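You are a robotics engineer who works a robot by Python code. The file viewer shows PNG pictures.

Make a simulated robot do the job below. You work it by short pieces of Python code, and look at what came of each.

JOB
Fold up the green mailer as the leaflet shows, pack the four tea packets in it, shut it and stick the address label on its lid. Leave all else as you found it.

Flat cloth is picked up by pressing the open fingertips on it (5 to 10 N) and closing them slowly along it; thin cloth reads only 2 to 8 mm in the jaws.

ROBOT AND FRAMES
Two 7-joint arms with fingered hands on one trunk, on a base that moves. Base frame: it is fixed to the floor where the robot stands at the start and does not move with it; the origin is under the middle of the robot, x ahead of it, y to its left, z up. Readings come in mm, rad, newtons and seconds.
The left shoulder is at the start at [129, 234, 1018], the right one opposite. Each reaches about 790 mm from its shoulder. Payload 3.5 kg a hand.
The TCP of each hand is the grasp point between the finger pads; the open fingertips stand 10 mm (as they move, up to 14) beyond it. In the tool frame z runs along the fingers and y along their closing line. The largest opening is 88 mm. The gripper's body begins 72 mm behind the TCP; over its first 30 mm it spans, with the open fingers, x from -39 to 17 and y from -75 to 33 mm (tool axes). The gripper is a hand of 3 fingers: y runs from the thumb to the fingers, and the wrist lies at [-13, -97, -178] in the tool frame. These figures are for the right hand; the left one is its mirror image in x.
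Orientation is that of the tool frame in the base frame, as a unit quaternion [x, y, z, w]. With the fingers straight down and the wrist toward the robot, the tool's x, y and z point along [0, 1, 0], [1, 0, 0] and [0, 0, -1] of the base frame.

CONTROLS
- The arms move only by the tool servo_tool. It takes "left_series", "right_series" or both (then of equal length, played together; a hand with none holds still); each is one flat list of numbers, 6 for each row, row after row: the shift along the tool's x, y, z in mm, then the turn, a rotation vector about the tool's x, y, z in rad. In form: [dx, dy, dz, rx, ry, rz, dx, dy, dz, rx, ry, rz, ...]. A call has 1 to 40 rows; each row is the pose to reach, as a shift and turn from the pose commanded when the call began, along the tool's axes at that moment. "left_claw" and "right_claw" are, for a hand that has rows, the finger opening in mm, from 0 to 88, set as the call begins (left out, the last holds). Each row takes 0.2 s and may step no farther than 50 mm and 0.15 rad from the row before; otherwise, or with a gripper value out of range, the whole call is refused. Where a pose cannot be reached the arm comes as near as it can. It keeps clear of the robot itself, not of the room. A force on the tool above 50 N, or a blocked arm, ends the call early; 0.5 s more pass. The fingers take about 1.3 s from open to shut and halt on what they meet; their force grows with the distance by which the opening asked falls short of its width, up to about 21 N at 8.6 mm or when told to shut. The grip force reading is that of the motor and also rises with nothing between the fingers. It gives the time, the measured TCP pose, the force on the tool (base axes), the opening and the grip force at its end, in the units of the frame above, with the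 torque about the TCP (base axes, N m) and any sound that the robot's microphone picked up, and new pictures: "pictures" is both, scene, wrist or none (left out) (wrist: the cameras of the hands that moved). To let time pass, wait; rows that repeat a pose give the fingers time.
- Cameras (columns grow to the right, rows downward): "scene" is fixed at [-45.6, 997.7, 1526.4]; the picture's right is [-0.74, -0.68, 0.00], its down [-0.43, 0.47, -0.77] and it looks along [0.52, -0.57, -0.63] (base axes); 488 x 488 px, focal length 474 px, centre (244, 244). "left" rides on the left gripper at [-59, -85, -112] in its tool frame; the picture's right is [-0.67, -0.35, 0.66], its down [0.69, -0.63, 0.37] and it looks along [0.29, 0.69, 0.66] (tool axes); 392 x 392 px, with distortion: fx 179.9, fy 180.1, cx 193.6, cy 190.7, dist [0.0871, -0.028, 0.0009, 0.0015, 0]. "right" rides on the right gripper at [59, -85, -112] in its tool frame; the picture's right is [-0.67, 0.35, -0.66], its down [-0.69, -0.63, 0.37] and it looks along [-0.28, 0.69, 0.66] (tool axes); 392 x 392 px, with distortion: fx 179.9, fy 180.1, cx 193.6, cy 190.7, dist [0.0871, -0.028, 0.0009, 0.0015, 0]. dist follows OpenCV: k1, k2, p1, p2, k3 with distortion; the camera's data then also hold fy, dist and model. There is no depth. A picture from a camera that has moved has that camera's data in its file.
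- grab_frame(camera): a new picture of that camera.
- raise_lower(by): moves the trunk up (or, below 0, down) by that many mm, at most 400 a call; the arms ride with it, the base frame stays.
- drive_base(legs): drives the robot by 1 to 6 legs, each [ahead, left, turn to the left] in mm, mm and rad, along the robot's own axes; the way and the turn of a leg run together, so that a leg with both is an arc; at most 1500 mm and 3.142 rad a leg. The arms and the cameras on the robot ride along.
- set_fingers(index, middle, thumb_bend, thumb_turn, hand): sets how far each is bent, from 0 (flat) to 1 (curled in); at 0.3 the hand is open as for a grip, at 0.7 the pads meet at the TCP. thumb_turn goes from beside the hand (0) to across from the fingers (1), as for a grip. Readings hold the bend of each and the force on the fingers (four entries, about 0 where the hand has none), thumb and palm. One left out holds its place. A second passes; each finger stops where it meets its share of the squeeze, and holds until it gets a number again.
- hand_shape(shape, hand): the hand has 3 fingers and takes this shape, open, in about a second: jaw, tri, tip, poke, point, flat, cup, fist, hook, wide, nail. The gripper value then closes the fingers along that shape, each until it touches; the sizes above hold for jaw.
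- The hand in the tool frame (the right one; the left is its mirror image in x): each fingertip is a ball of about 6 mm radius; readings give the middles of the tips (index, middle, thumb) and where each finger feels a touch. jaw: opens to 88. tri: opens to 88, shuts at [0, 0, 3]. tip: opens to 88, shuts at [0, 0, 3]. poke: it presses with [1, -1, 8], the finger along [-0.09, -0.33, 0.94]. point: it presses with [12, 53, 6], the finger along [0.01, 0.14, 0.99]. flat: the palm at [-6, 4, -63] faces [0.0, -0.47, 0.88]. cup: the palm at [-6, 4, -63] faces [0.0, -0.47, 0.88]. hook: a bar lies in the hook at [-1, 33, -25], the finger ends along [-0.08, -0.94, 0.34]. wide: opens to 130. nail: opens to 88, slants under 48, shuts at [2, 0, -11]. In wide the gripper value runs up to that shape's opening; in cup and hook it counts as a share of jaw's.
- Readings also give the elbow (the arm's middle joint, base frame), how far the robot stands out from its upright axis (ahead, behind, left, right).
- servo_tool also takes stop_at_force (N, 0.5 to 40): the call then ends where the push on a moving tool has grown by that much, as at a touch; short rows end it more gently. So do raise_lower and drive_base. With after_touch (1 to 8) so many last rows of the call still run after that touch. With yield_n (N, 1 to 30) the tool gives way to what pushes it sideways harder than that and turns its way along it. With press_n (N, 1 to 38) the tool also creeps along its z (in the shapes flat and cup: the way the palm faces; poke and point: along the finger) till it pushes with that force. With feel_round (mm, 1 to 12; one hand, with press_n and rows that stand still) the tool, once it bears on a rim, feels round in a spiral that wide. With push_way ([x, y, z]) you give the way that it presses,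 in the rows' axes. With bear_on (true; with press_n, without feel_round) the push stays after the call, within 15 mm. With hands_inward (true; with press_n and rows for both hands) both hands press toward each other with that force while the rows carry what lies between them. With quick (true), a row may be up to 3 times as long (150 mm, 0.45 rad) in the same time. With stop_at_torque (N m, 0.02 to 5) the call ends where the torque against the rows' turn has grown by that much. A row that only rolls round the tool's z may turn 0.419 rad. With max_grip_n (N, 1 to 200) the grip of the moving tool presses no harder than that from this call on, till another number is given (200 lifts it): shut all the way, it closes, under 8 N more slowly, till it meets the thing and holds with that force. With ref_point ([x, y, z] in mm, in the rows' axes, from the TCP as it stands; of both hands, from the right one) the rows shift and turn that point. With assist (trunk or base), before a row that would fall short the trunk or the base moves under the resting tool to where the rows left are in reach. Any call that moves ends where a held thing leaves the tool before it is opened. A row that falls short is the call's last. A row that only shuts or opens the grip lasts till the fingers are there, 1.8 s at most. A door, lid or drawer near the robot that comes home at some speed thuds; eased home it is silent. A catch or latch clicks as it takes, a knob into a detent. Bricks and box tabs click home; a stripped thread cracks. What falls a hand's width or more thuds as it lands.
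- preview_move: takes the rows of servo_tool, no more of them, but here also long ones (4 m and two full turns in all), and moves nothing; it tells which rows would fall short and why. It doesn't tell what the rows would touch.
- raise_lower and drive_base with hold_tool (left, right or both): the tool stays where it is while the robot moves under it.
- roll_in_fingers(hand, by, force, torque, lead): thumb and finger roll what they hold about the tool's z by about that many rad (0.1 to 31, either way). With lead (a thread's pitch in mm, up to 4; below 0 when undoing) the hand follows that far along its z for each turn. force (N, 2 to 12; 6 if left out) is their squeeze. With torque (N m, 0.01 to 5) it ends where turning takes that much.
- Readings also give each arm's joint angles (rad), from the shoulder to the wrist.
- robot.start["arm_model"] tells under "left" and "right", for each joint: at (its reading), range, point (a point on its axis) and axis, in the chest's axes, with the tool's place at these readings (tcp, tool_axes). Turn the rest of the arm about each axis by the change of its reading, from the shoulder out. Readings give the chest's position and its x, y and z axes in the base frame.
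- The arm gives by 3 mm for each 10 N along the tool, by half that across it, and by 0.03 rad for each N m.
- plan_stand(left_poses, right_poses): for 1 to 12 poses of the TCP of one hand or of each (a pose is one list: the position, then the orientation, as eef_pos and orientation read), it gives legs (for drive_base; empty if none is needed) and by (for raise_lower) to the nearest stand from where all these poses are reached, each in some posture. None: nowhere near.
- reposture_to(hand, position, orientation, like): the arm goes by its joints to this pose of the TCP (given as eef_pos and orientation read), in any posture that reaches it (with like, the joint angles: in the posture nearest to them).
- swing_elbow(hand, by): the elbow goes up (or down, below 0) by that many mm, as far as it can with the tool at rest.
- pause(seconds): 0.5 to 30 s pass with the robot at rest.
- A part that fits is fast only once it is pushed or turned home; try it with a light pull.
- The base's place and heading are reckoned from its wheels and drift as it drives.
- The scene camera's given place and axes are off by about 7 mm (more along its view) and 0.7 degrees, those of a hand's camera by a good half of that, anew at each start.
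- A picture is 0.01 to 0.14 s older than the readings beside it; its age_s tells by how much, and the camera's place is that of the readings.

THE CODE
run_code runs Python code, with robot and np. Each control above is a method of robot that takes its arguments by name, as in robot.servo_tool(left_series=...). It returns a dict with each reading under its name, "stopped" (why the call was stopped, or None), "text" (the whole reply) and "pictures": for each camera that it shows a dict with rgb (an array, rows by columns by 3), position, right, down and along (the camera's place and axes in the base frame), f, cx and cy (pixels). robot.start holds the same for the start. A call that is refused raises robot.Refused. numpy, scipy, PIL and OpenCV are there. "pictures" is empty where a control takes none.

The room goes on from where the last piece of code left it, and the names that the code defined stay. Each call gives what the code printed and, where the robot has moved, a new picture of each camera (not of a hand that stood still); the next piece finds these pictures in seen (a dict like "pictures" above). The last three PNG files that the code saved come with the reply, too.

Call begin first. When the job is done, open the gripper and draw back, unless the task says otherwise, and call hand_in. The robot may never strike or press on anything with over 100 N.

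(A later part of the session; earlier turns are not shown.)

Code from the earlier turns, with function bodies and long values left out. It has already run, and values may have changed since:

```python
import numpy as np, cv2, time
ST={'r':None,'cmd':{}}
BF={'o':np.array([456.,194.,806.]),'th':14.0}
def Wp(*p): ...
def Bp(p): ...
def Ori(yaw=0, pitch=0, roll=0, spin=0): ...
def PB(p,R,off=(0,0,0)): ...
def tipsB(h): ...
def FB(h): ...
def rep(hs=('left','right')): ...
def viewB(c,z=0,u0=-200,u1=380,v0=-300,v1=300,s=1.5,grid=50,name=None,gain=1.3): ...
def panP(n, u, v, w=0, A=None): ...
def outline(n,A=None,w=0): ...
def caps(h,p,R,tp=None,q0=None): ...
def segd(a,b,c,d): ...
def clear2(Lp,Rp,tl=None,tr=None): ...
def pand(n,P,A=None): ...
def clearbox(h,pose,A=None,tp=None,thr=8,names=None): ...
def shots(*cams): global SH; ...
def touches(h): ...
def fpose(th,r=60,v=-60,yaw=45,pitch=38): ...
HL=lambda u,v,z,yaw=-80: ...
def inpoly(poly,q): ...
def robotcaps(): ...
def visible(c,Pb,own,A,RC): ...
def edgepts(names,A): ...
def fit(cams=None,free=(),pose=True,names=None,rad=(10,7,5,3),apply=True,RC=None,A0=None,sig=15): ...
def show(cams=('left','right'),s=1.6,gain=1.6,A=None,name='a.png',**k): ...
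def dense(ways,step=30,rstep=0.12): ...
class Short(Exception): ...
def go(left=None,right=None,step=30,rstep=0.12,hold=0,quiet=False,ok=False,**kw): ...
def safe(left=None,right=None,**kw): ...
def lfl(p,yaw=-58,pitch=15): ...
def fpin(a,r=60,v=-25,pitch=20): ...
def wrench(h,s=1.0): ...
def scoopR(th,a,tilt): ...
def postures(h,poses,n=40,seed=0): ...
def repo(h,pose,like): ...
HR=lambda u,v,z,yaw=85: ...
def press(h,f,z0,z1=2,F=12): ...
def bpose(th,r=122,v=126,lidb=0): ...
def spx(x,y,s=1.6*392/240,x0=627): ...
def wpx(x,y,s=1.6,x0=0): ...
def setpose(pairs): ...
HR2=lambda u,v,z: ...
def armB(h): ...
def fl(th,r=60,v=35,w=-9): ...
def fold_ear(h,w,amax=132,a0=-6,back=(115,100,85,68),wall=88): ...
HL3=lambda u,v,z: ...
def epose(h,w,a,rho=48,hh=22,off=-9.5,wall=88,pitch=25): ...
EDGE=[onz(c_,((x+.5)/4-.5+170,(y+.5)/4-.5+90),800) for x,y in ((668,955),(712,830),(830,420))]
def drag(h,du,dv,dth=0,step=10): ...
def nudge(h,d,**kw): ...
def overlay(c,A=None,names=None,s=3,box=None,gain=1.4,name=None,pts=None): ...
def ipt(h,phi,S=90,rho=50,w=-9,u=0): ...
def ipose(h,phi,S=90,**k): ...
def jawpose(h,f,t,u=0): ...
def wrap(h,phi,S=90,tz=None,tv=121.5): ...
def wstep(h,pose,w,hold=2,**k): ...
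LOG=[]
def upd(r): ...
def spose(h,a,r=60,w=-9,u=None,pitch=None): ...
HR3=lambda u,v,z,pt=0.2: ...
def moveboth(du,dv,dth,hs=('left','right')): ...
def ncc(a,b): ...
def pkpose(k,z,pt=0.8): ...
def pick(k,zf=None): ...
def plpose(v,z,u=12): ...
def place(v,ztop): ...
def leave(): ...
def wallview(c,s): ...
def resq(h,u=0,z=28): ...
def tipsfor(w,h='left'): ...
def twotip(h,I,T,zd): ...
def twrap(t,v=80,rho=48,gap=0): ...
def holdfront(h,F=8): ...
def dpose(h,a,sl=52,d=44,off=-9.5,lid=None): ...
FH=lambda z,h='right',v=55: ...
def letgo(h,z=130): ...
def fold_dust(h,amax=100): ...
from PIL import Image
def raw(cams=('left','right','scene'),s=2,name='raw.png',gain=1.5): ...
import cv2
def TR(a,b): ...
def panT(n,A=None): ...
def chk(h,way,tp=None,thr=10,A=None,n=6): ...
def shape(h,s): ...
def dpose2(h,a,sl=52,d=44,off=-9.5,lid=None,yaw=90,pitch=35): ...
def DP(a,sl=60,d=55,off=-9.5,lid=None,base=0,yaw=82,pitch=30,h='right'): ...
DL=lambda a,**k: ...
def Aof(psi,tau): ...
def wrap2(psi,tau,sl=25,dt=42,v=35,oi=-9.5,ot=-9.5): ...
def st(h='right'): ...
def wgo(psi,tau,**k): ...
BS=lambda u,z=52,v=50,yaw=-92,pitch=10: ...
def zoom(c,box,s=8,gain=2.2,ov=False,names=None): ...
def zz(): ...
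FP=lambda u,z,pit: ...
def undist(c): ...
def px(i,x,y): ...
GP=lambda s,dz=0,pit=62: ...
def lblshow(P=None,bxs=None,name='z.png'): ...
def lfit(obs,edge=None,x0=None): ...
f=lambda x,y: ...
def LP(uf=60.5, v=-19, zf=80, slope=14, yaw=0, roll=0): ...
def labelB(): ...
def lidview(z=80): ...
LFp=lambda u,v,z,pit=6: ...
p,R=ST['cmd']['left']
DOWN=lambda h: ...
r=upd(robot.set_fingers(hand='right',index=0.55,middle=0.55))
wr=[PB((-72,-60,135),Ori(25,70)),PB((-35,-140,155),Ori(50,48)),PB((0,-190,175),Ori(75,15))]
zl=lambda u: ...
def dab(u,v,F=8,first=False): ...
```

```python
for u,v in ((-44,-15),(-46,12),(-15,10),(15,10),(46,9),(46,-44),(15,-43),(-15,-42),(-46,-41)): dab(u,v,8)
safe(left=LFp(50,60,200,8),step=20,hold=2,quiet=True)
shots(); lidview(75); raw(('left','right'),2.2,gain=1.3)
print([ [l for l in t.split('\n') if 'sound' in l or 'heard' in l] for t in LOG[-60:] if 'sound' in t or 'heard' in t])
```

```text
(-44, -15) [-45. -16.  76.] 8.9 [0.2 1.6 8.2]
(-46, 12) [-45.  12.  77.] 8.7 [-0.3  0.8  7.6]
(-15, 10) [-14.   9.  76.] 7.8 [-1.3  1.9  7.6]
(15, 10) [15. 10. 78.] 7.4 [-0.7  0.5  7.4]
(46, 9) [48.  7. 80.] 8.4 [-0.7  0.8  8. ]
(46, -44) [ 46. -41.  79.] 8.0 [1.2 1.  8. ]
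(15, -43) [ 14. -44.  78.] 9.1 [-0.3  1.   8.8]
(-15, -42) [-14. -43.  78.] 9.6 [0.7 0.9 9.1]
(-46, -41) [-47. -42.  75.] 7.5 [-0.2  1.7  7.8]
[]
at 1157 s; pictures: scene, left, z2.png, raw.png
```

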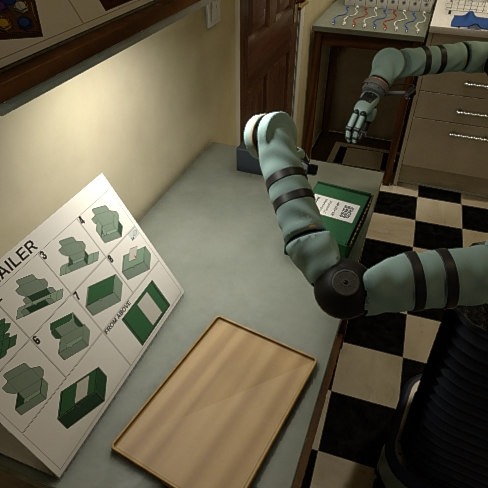

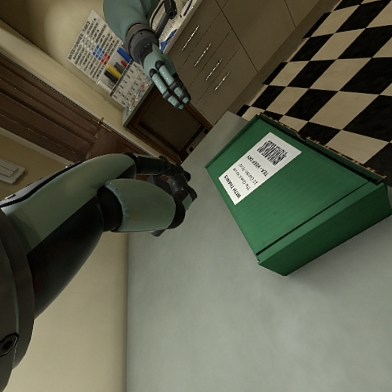

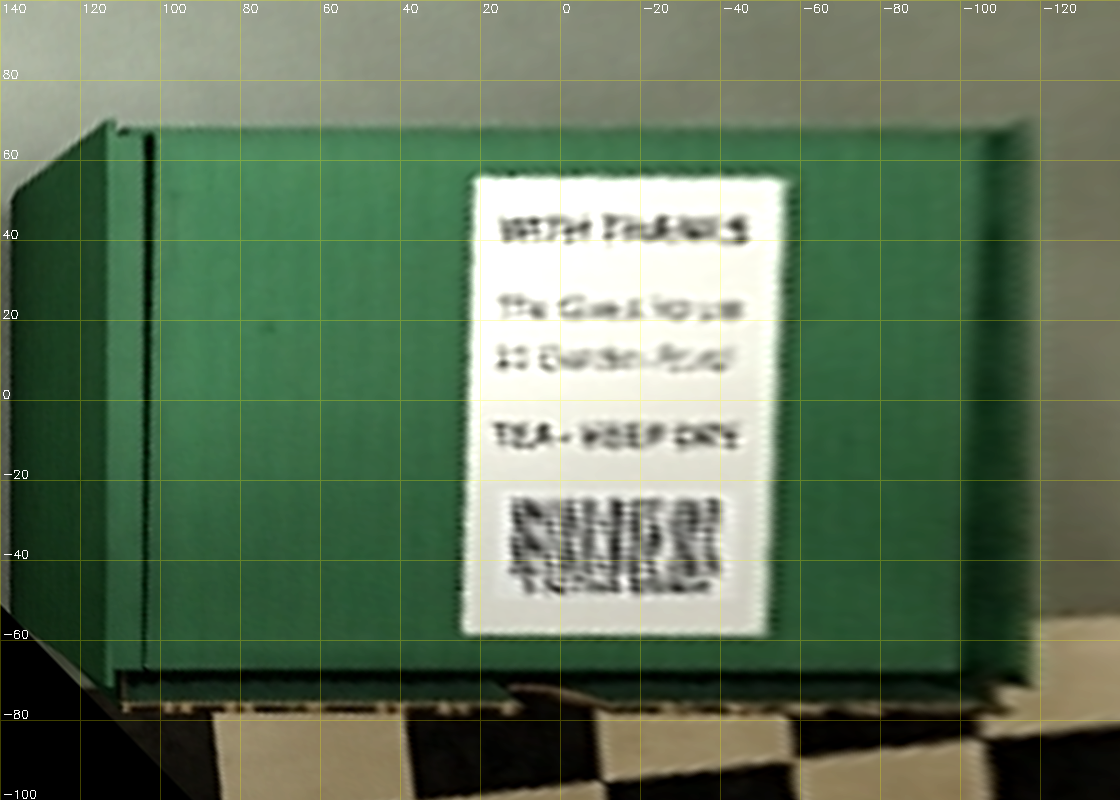

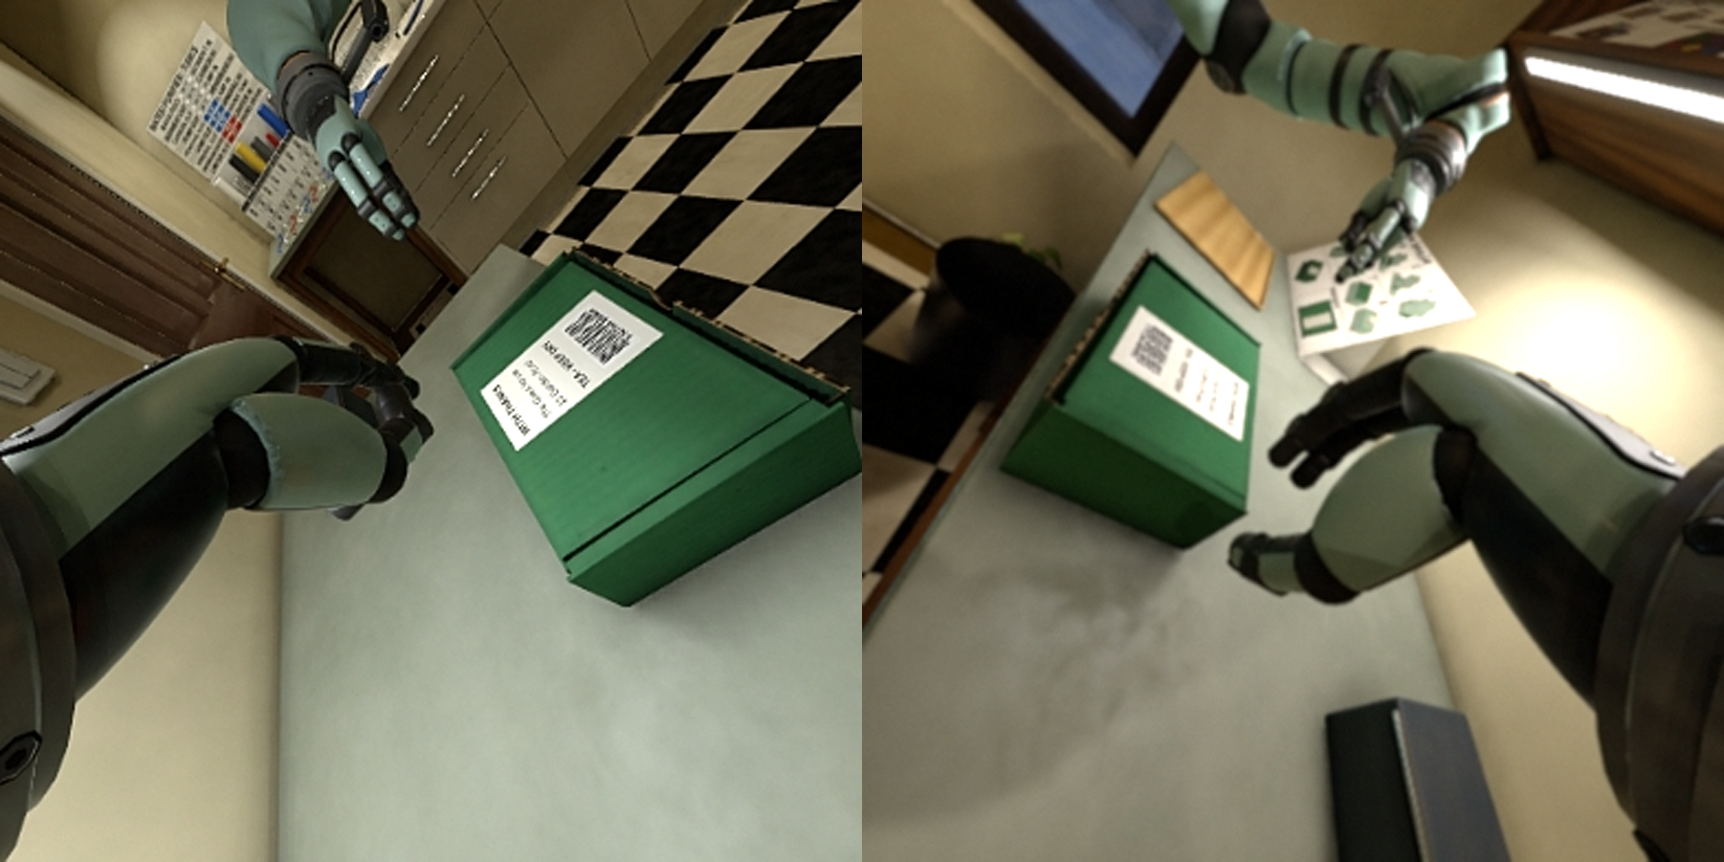

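```python
BEF=SH['left']; PV=ST['cmd']['left']
wr=[PB((0,-175,90),Ori(82,22)),PB((0,-150,48),Ori(85,25)),PB((0,-132,48),Ori(85,25))]
go(right=ST['cmd']['right'],right_claw=0,max_grip_n=8,hold=6,quiet=True,ok=True)
chk('right',wr,thr=12); safe(right=wr,step=20,hold=1,quiet=True,ok=True)
for k in range(10):
    nudge('right',[0,1.2,0],quiet=True,hold=1,ok=True)
    if abs(FB('right')[1])>1.0 and max(ST['r']['right_finger forces'])>0.3 and tipsB('right')[0][1]>-124: break
st(); 
wl=[LFp(0,0,130,25),LFp(0,-5,zl(0)+8,25)]; chk('left',wl,thr=10); print(clear2(wl[-1],ST['cmd']['right']))
```

```text
right box {('index', 'eBR'): 11, ('index', 'eFR'): 7, ('index', 'SR'): 6, ('middle', 'eBR'): 9, ('middle', 'SR'): 8} jm 0.78 ik 0.0 n 9
  [[-6.0, -118.0, 47.0], [8.0, -121.0, 47.0], [-1.0, -124.0, 44.0]] [0.1 1.1 0.1 0.1 0.  0. ] [-0.1 -2.2  0.8] {'middle': [8.0, -103.0, 76.0]}
left box {('index', 'lid'): -1} jm 0.62 ik 0.0 n 9
([(98, 'index', 'index'), (100, 'index', 'middle')], 'low', [(43, 'fore'), (68, 'thenar')], 'ik', np.float64(0.0), np.float64(0.0), 'jm', 0.81, 0.89)
at 1169 s; pictures: scene, right
```

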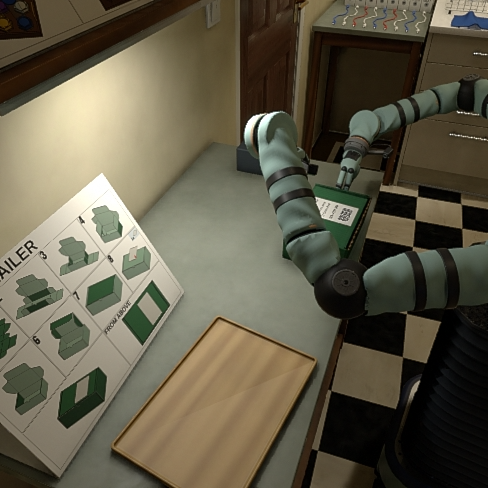

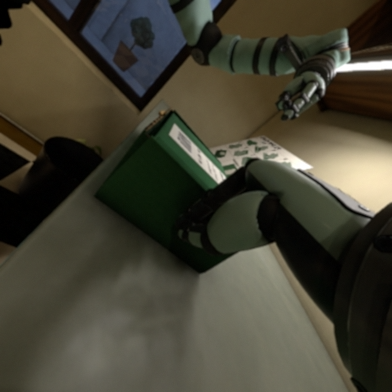

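```python
BF['o']=Wp(0,11,0); shots(); fit(free=[],names=['base','SL','SR','F','B','TL','TR'],rad=(10,7,5,3,3)); print(BF)
A0_=viewB(SH['left'],75,-100,100,-140,140,s=3,grid=20)
safe(left=[LFp(0,0,130,25),LFp(0,0,zl(0)+16,25),LFp(0,0,zl(0)+6.5,25)],step=15,hold=1,quiet=True,ok=True)
go(left=ST['cmd']['left'],press_n=4,push_way=DOWN('left'),hold=6,quiet=True,ok=True); st('left')
for k in range(4):
    p,R=ST['cmd']['left']; go(left=(p+Wp(0,-3,0)-Wp(0,0,0),R),step=1,press_n=4,push_way=DOWN('left'),hold=1,quiet=True,ok=True); st('left'); st()
t=tipsB('left')[0]; safe(left=[LFp(t[0],t[1],t[2]+20,25),PV],step=15,hold=2,quiet=True,ok=True)
shots(); fit(free=[],names=['base','SL','SR','F','B','TL','TR'],rad=(7,5,3,3))
Image.fromarray(np.hstack([A0_,viewB(SH['left'],75,-100,100,-140,140,s=3,grid=20)])).save('z.png')
```

```text
fit d [ 1.6  0.6 -1.1] {} n 376 med 0.61
{'o': array([427.125, 198.038, 800.   ]), 'th': np.float64(16.8667981350123)}
  [[-0.0, -0.0, 79.0], [17.0, 74.0, 98.0], [-5.0, 33.0, 89.0]] [1.9 0.  0.  0.  2.4 0. ] [0.1 0.2 4.9] {'index': [-1.0, -0.0, 74.0], 'thumb': [-3.0, 50.0, 74.0]}
  [[-0.0, -2.0, 78.0], [18.0, 72.0, 98.0], [-4.0, 30.0, 88.0]] [2.6 0.  0.1 0.  1.5 0.1] [-1.2  1.7  4.9] {'index': [-1.0, -1.0, 74.0], 'thumb': [-3.0, 50.0, 73.0]}
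  [[-5.0, -129.0, 47.0], [9.0, -133.0, 47.0], [0.0, -135.0, 44.0]] [0.  1.1 0.  0.  0.  0. ] [ 1.  -1.7 -0.5] {'middle': [10.0, -114.0, 77.0]}
  [[1.0, -4.0, 78.0], [18.0, 69.0, 98.0], [-4.0, 29.0, 88.0]] [1.8 0.1 0.1 0.1 2.2 0. ] [0.4 1.2 3.8] {'index': [0.0, -5.0, 74.0], 'thumb': [-4.0, 46.0, 74.0]}
  [[-5.0, -129.0, 47.0], [9.0, -133.0, 47.0], [0.0, -135.0, 44.0]] [0.  0.7 0.1 0.  0.1 0.1] [ 0.4 -0.5 -0.1] {'middle': [10.0, -114.0, 76.0]}
  [[-0.0, -7.0, 79.0], [17.0, 65.0, 99.0], [-4.0, 25.0, 88.0]] [1.5 0.  0.  0.  2.2 0.2] [1.  1.3 3.8] {'index': [0.0, -8.0, 75.0], 'thumb': [-4.0, 42.0, 74.0]}
  [[-5.0, -129.0, 47.0], [9.0, -133.0, 47.0], [0.0, -135.0, 44.0]] [0.  0.7 0.  0.  0.1 0.1] [-0.3 -0.2  0.1] {'middle': [10.0, -114.0, 75.0]}
  [[-0.0, -12.0, 79.0], [18.0, 62.0, 98.0], [-4.0, 22.0, 89.0]] [1.8 0.1 0.  0.  3.  0. ] [0.  2.5 4.9] {'index': [2.0, -12.0, 74.0], 'thumb': [-4.0, 40.0, 74.0]}
  [[-5.0, -129.0, 47.0], [9.0, -133.0, 47.0], [-0.0, -135.0, 44.0]] [0.1 0.7 0.1 0.1 0.1 0. ] [ 0.2 -0.7 -0.8] {'middle': [10.0, -113.0, 76.0]}
fit d [-1.2  0.9  1.1] {} n 362 med 0.43
at 1180 s; pictures: scene, left, z.png
```

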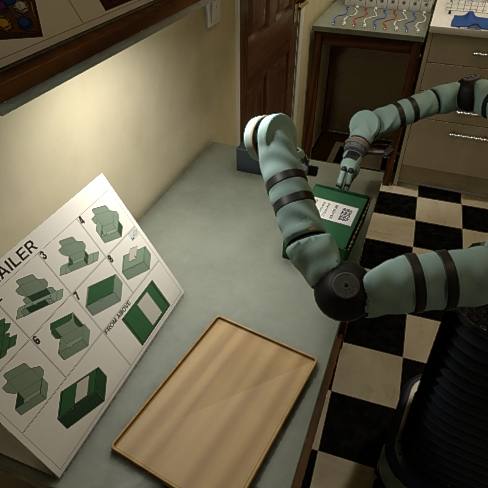

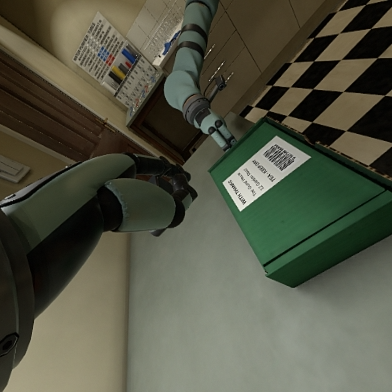

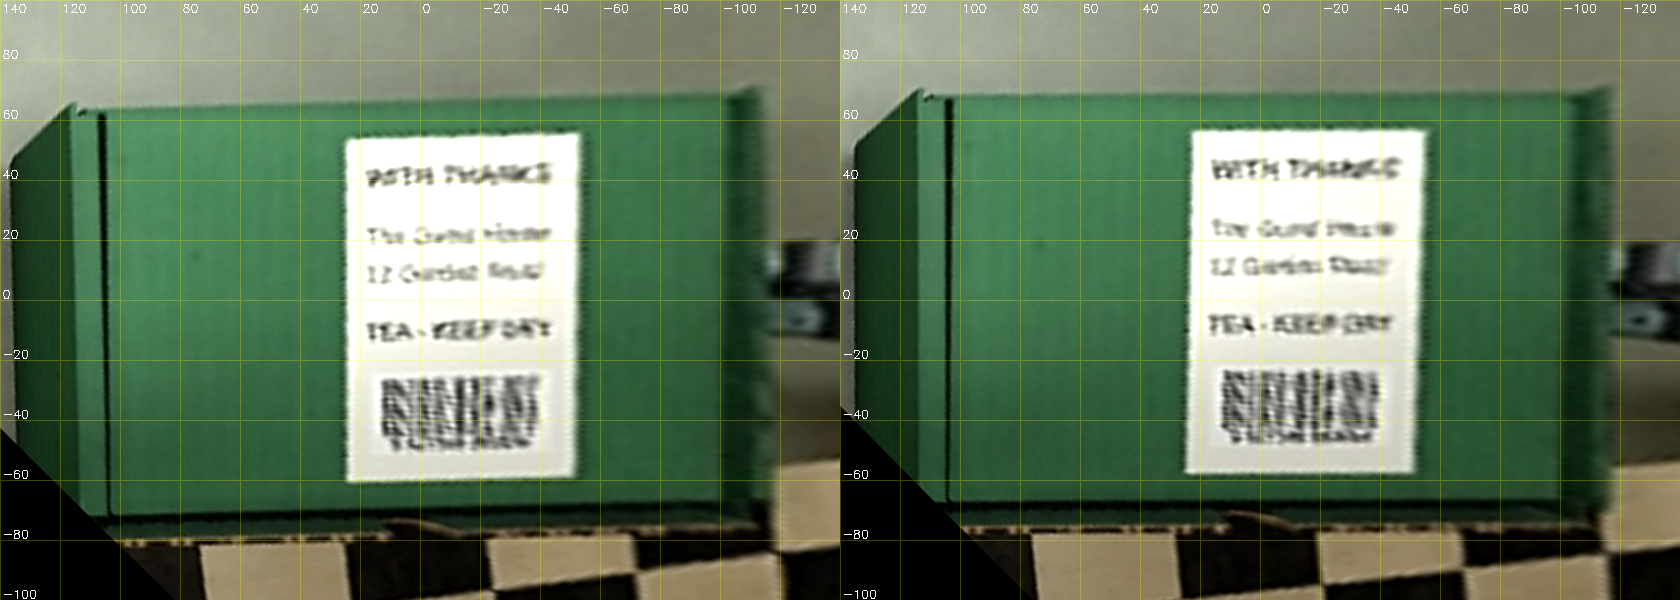

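```python
A0_=viewB(SH['left'],75,-100,100,-140,140,s=3,grid=20)
safe(left=[LFp(0,36,125,8),LFp(0,36,zl(0)+15,8),LFp(0,36,zl(0)+6,8)],step=15,hold=1,quiet=True,ok=True)
go(left=ST['cmd']['left'],press_n=4,push_way=DOWN('left'),hold=6,quiet=True,ok=True); st('left')
for k in range(6):
    p,R=ST['cmd']['left']; go(left=(p+Wp(0,-3.5,0)-Wp(0,0,0),R),step=1,press_n=4,push_way=DOWN('left'),hold=1,quiet=True,ok=True); st('left')
t=tipsB('left')[0]; safe(left=[LFp(t[0],t[1],t[2]+20,8),PV],step=15,hold=2,quiet=True,ok=True)
shots(); fit(free=[],names=['base','SL','SR','F','B','TL','TR'],rad=(7,5,3,3))
Image.fromarray(np.hstack([A0_,viewB(SH['left'],75,-100,100,-140,140,s=3,grid=20)])).save('z.png')
```

```text
[[1.0, 35.0, 77.0], [18.0, 102.0, 115.0], [-5.0, 66.0, 94.0]] [3.8 0.1 0.1 0.1 0.1 0. ] [-0.8  0.2  3.6] {'index': [0.0, 35.0, 73.0]}
  [[-1.0, 35.0, 76.0], [16.0, 99.0, 116.0], [-6.0, 63.0, 94.0]] [4.8 0.  0.  0.1 0.  0. ] [0.7 2.6 5.3] {'index': [0.0, 34.0, 73.0]}
  [[-0.0, 27.0, 78.0], [16.0, 94.0, 116.0], [-6.0, 58.0, 95.0]] [1.2 0.1 0.1 0.  0.  0. ] [-0.3  1.3  2. ] {'index': [-0.0, 27.0, 73.0]}
  [[-2.0, 27.0, 78.0], [17.0, 92.0, 117.0], [-5.0, 56.0, 95.0]] [5.5 0.  0.  0.1 0.  0. ] [0.2 2.3 5.7] {'index': [-2.0, 23.0, 75.0]}
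  [[1.0, 18.0, 79.0], [18.0, 87.0, 115.0], [-4.0, 51.0, 94.0]] [0.1 0.1 0.  0.1 0.  0.1] [0.7 0.2 1.4] {}
  [[-1.0, 19.0, 78.0], [17.0, 84.0, 117.0], [-5.0, 48.0, 96.0]] [5.2 0.1 0.  0.  0.  0.1] [-0.7  0.8  4.9] {'index': [1.0, 18.0, 75.0]}
  [[2.0, 18.0, 76.0], [17.0, 81.0, 117.0], [-5.0, 45.0, 95.0]] [5.5 0.  0.  0.  0.  0. ] [0.8 2.4 5.5] {'index': [1.0, 17.0, 73.0]}
fit d [-0.8 -0.7  0.3] {} n 383 med 0.51
at 1195 s; pictures: scene, left, z.png
```

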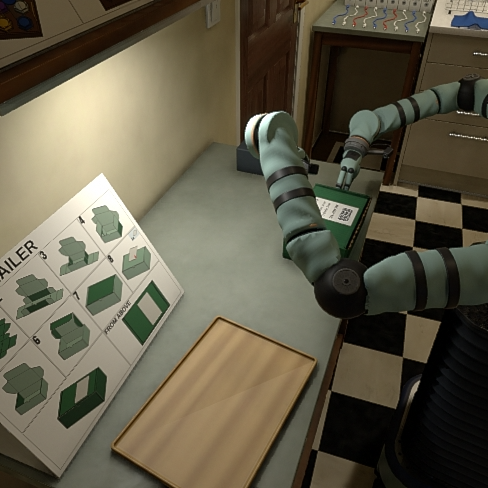

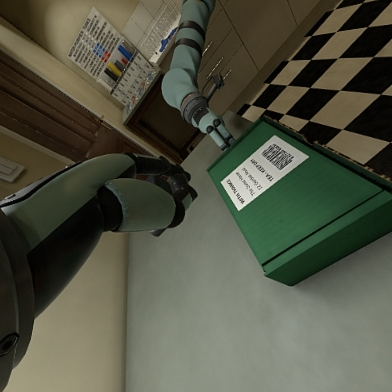

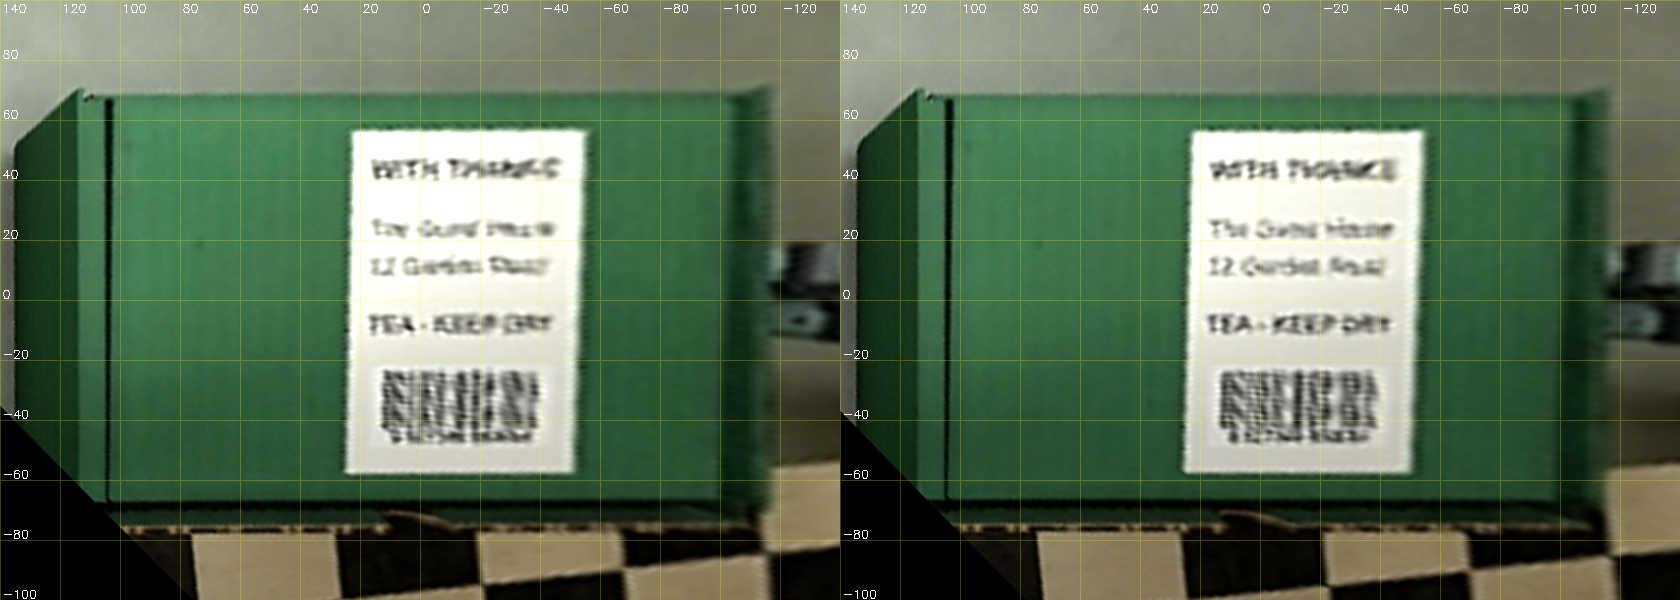

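```python
print(Bp(np.array(EDGE)).round())
wr=[PB((0,-175,55),Ori(85,25)),PB((-5,-215,130),Ori(75,22)),PB((-20,-260,210),Ori(55,20))]
chk('right',wr,thr=5); safe(right=wr,step=20,quiet=True,ok=True)
wl=[PB((20,190,220),Ori(-85,10)),PB((-10,250,230),Ori(-80,15))]
chk('left',wl); safe(left=wl,step=25,quiet=True)
shape('left','jaw')
go(left=ST['cmd']['left'],right=ST['cmd']['right'],left_claw=80,right_claw=80,max_grip_n=200,hold=7,quiet=True,ok=True)
upd(robot.pause(seconds=20)); rep(['left','right'])
shots(); fit(free=['lid','F'],names=['base','SL','SR','F','B','TL','TR','lid'],rad=(7,5,3,3))
a=robot.start['pictures']['scene']['rgb']; b=SH['scene']['rgb']
Image.fromarray(cv2.resize(np.hstack([a,b]),None,fx=1.9,fy=1.9,interpolation=cv2.INTER_CUBIC)).save('z.png'); raw(('left','right'),2.2,gain=1.3)
```

```text
[[-106.  269.    0.]
 [-103.  175.    0.]
 [ -75. -247.    0.]]
right box {} jm 0.57 ik 0.0 n 13
left box {} jm 0.28 ik 0.0 n 10
L [ -9.2 247.3 230.6] err [ 0.8 -2.7  0.6] 0.018 F [ 0.3 -0.5  0.4] w 79.7 ff [0.1, 0.0, 0.0, 0.0, 0.1, 0.0] jm 0.28 tips [[-7.0, 201.0, 239.0], [7.0, 205.0, 238.0], [-17.0, 291.0, 217.0]]
R [ -21.7 -259.8  209.6] err [-1.7  0.2 -0.4] 0.003 F [ 0.6 -0.6 -0.6] w 80.7 ff [0.0, 0.0, 0.0, 0.0, 0.0, 0.1] jm 0.56 tips [[-2.0, -223.0, 220.0], [11.0, -229.0, 223.0], [-46.0, -295.0, 191.0]]
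fit d [ 1.2 -0.3  0. ] {'lid': (91.1, 87), 'F': (88.6, 195)} n 544 med 0.53
at 1224 s; pictures: scene, right, left, z.png, raw.png
```

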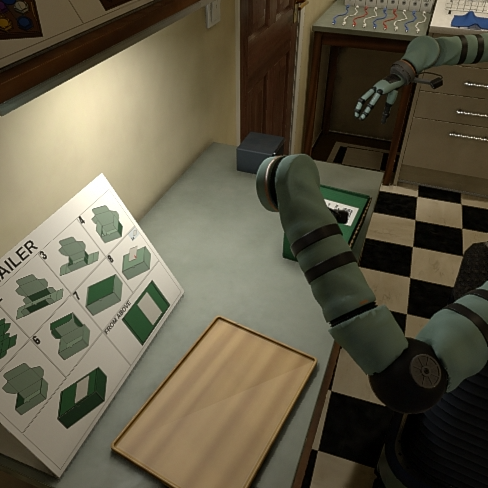

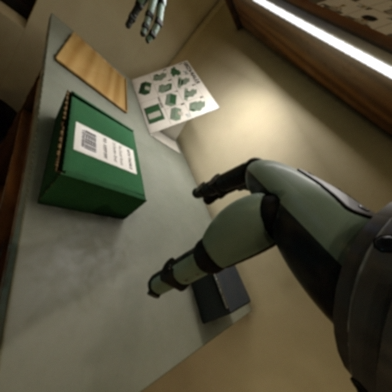

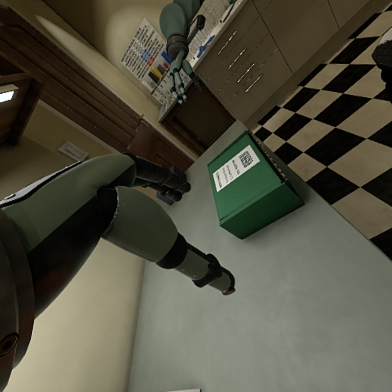

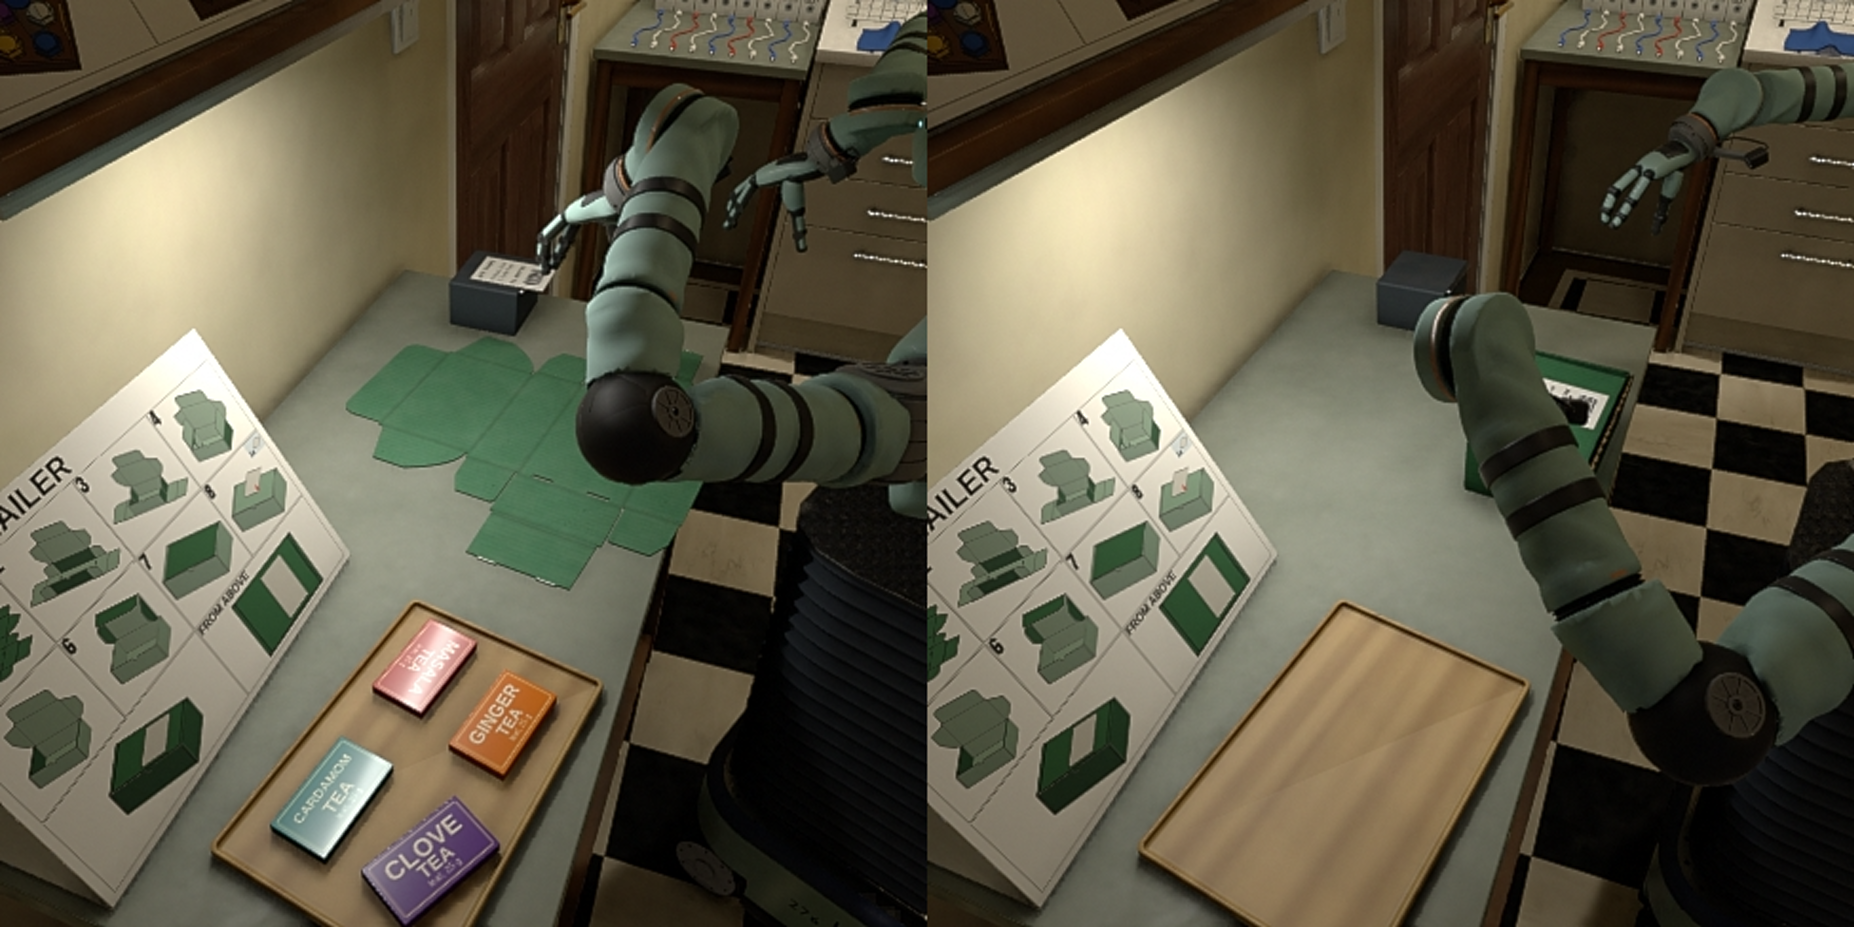

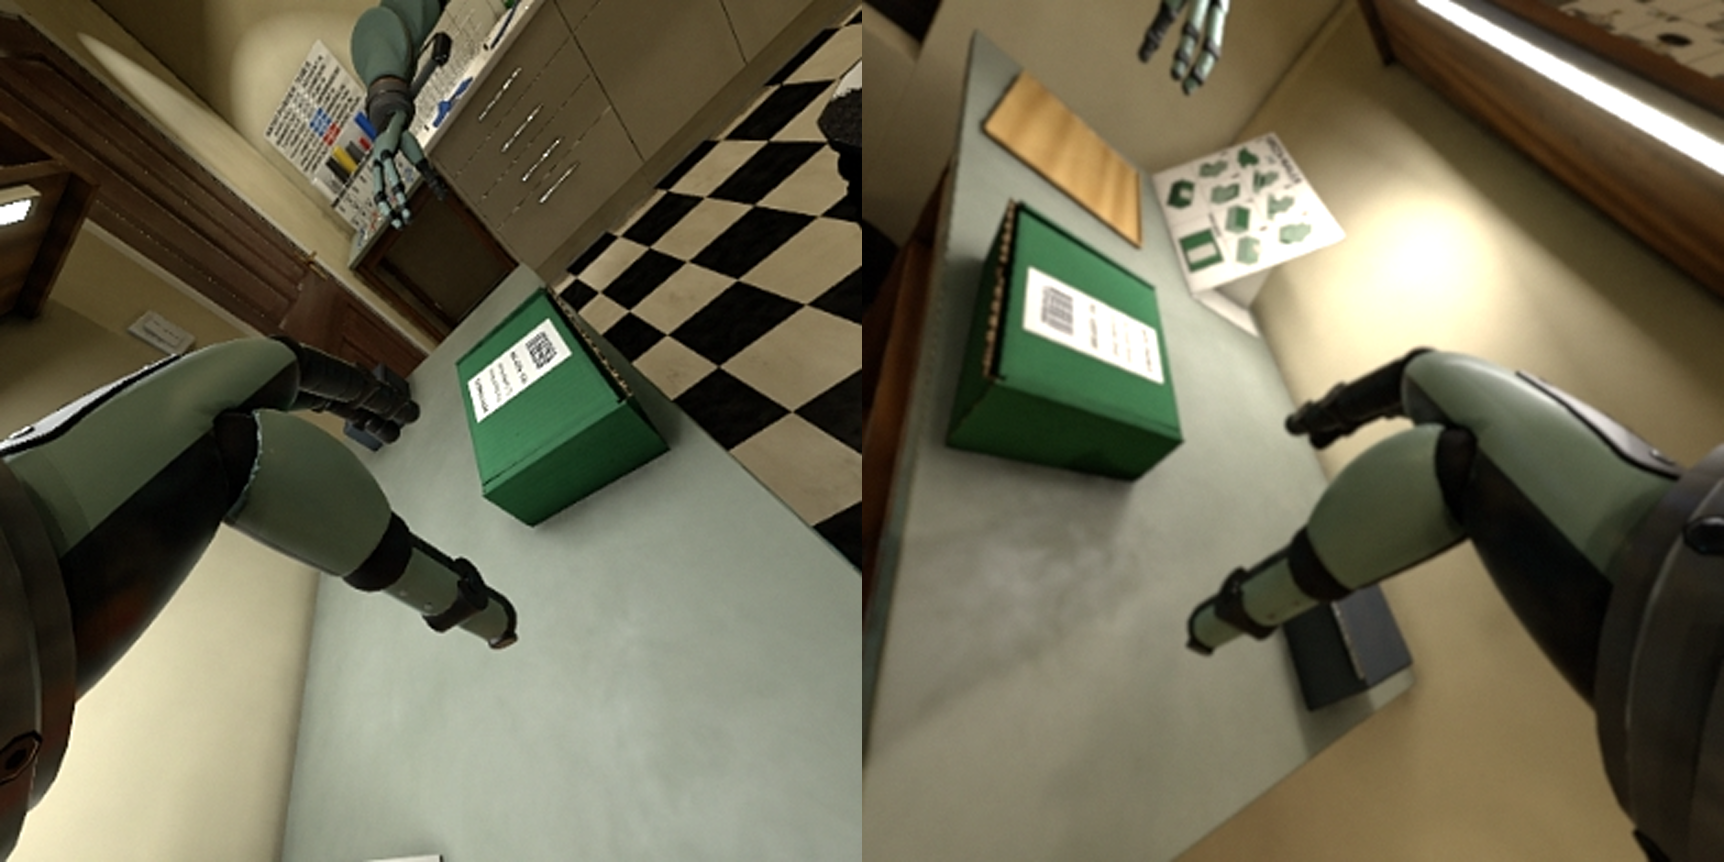

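```python
S_a=dict(SH)
for k in range(2): upd(robot.pause(seconds=30))
shots()
rowsI=[]
for c,bx in (('left',(190,110,320,250)),('right',(20,80,150,220))):
    cr=lambda S:cv2.resize(np.clip(S[c]['rgb'][bx[1]:bx[3],bx[0]:bx[2]]*1.6,0,255).astype(np.uint8),None,fx=4.5,fy=4.5,interpolation=cv2.INTER_CUBIC)
    a,b=cr(S_a),cr(SH); rowsI.append(np.hstack([a,b,np.clip(abs(a.astype(int)-b)*4,0,255).astype(np.uint8)]))
Image.fromarray(np.vstack(rowsI)).save('z.png'); rep(['left','right'])
```

```text
L [-10.2 247.6 230.6] err [ 0.8 -2.7  0.6] 0.018 F [-1.  -0.6 -1. ] w 79.7 ff [0.0, 0.1, 0.0, 0.0, 0.0, 0.0] jm 0.28 tips [[-8.0, 202.0, 239.0], [6.0, 205.0, 238.0], [-18.0, 292.0, 217.0]]
R [ -23.1 -259.5  209.6] err [-1.7  0.2 -0.4] 0.003 F [-1.6 -0.8  0.6] w 80.7 ff [0.0, 0.1, 0.0, 0.0, 0.1, 0.0] jm 0.56 tips [[-4.0, -223.0, 220.0], [9.0, -229.0, 223.0], [-48.0, -295.0, 191.0]]
at 1284 s; pictures: scene, z.png
```

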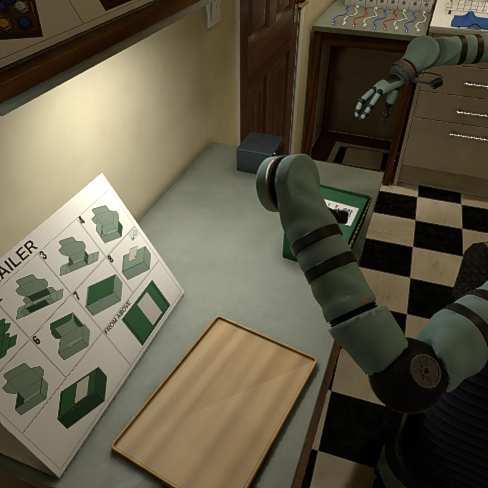

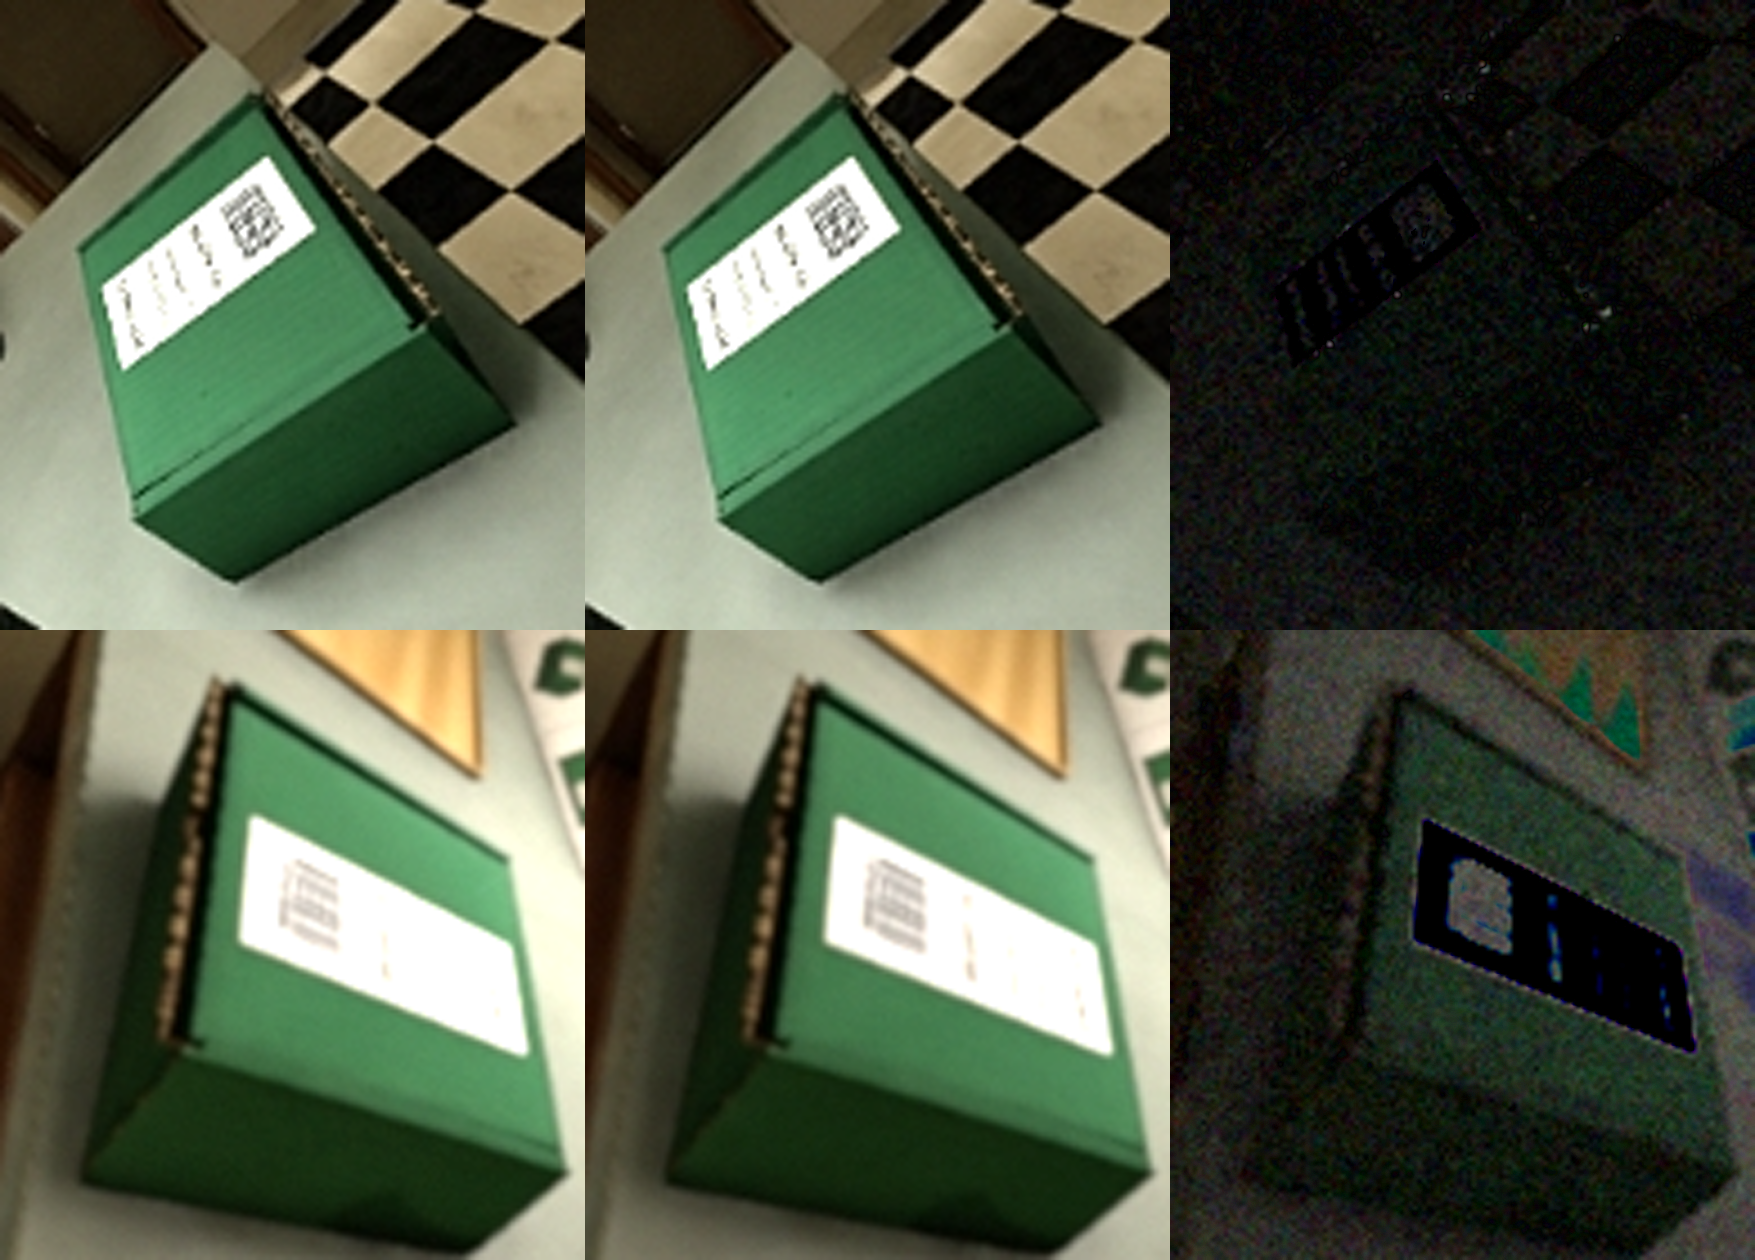

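Request:
hand_in()

```text
Handed in.
```

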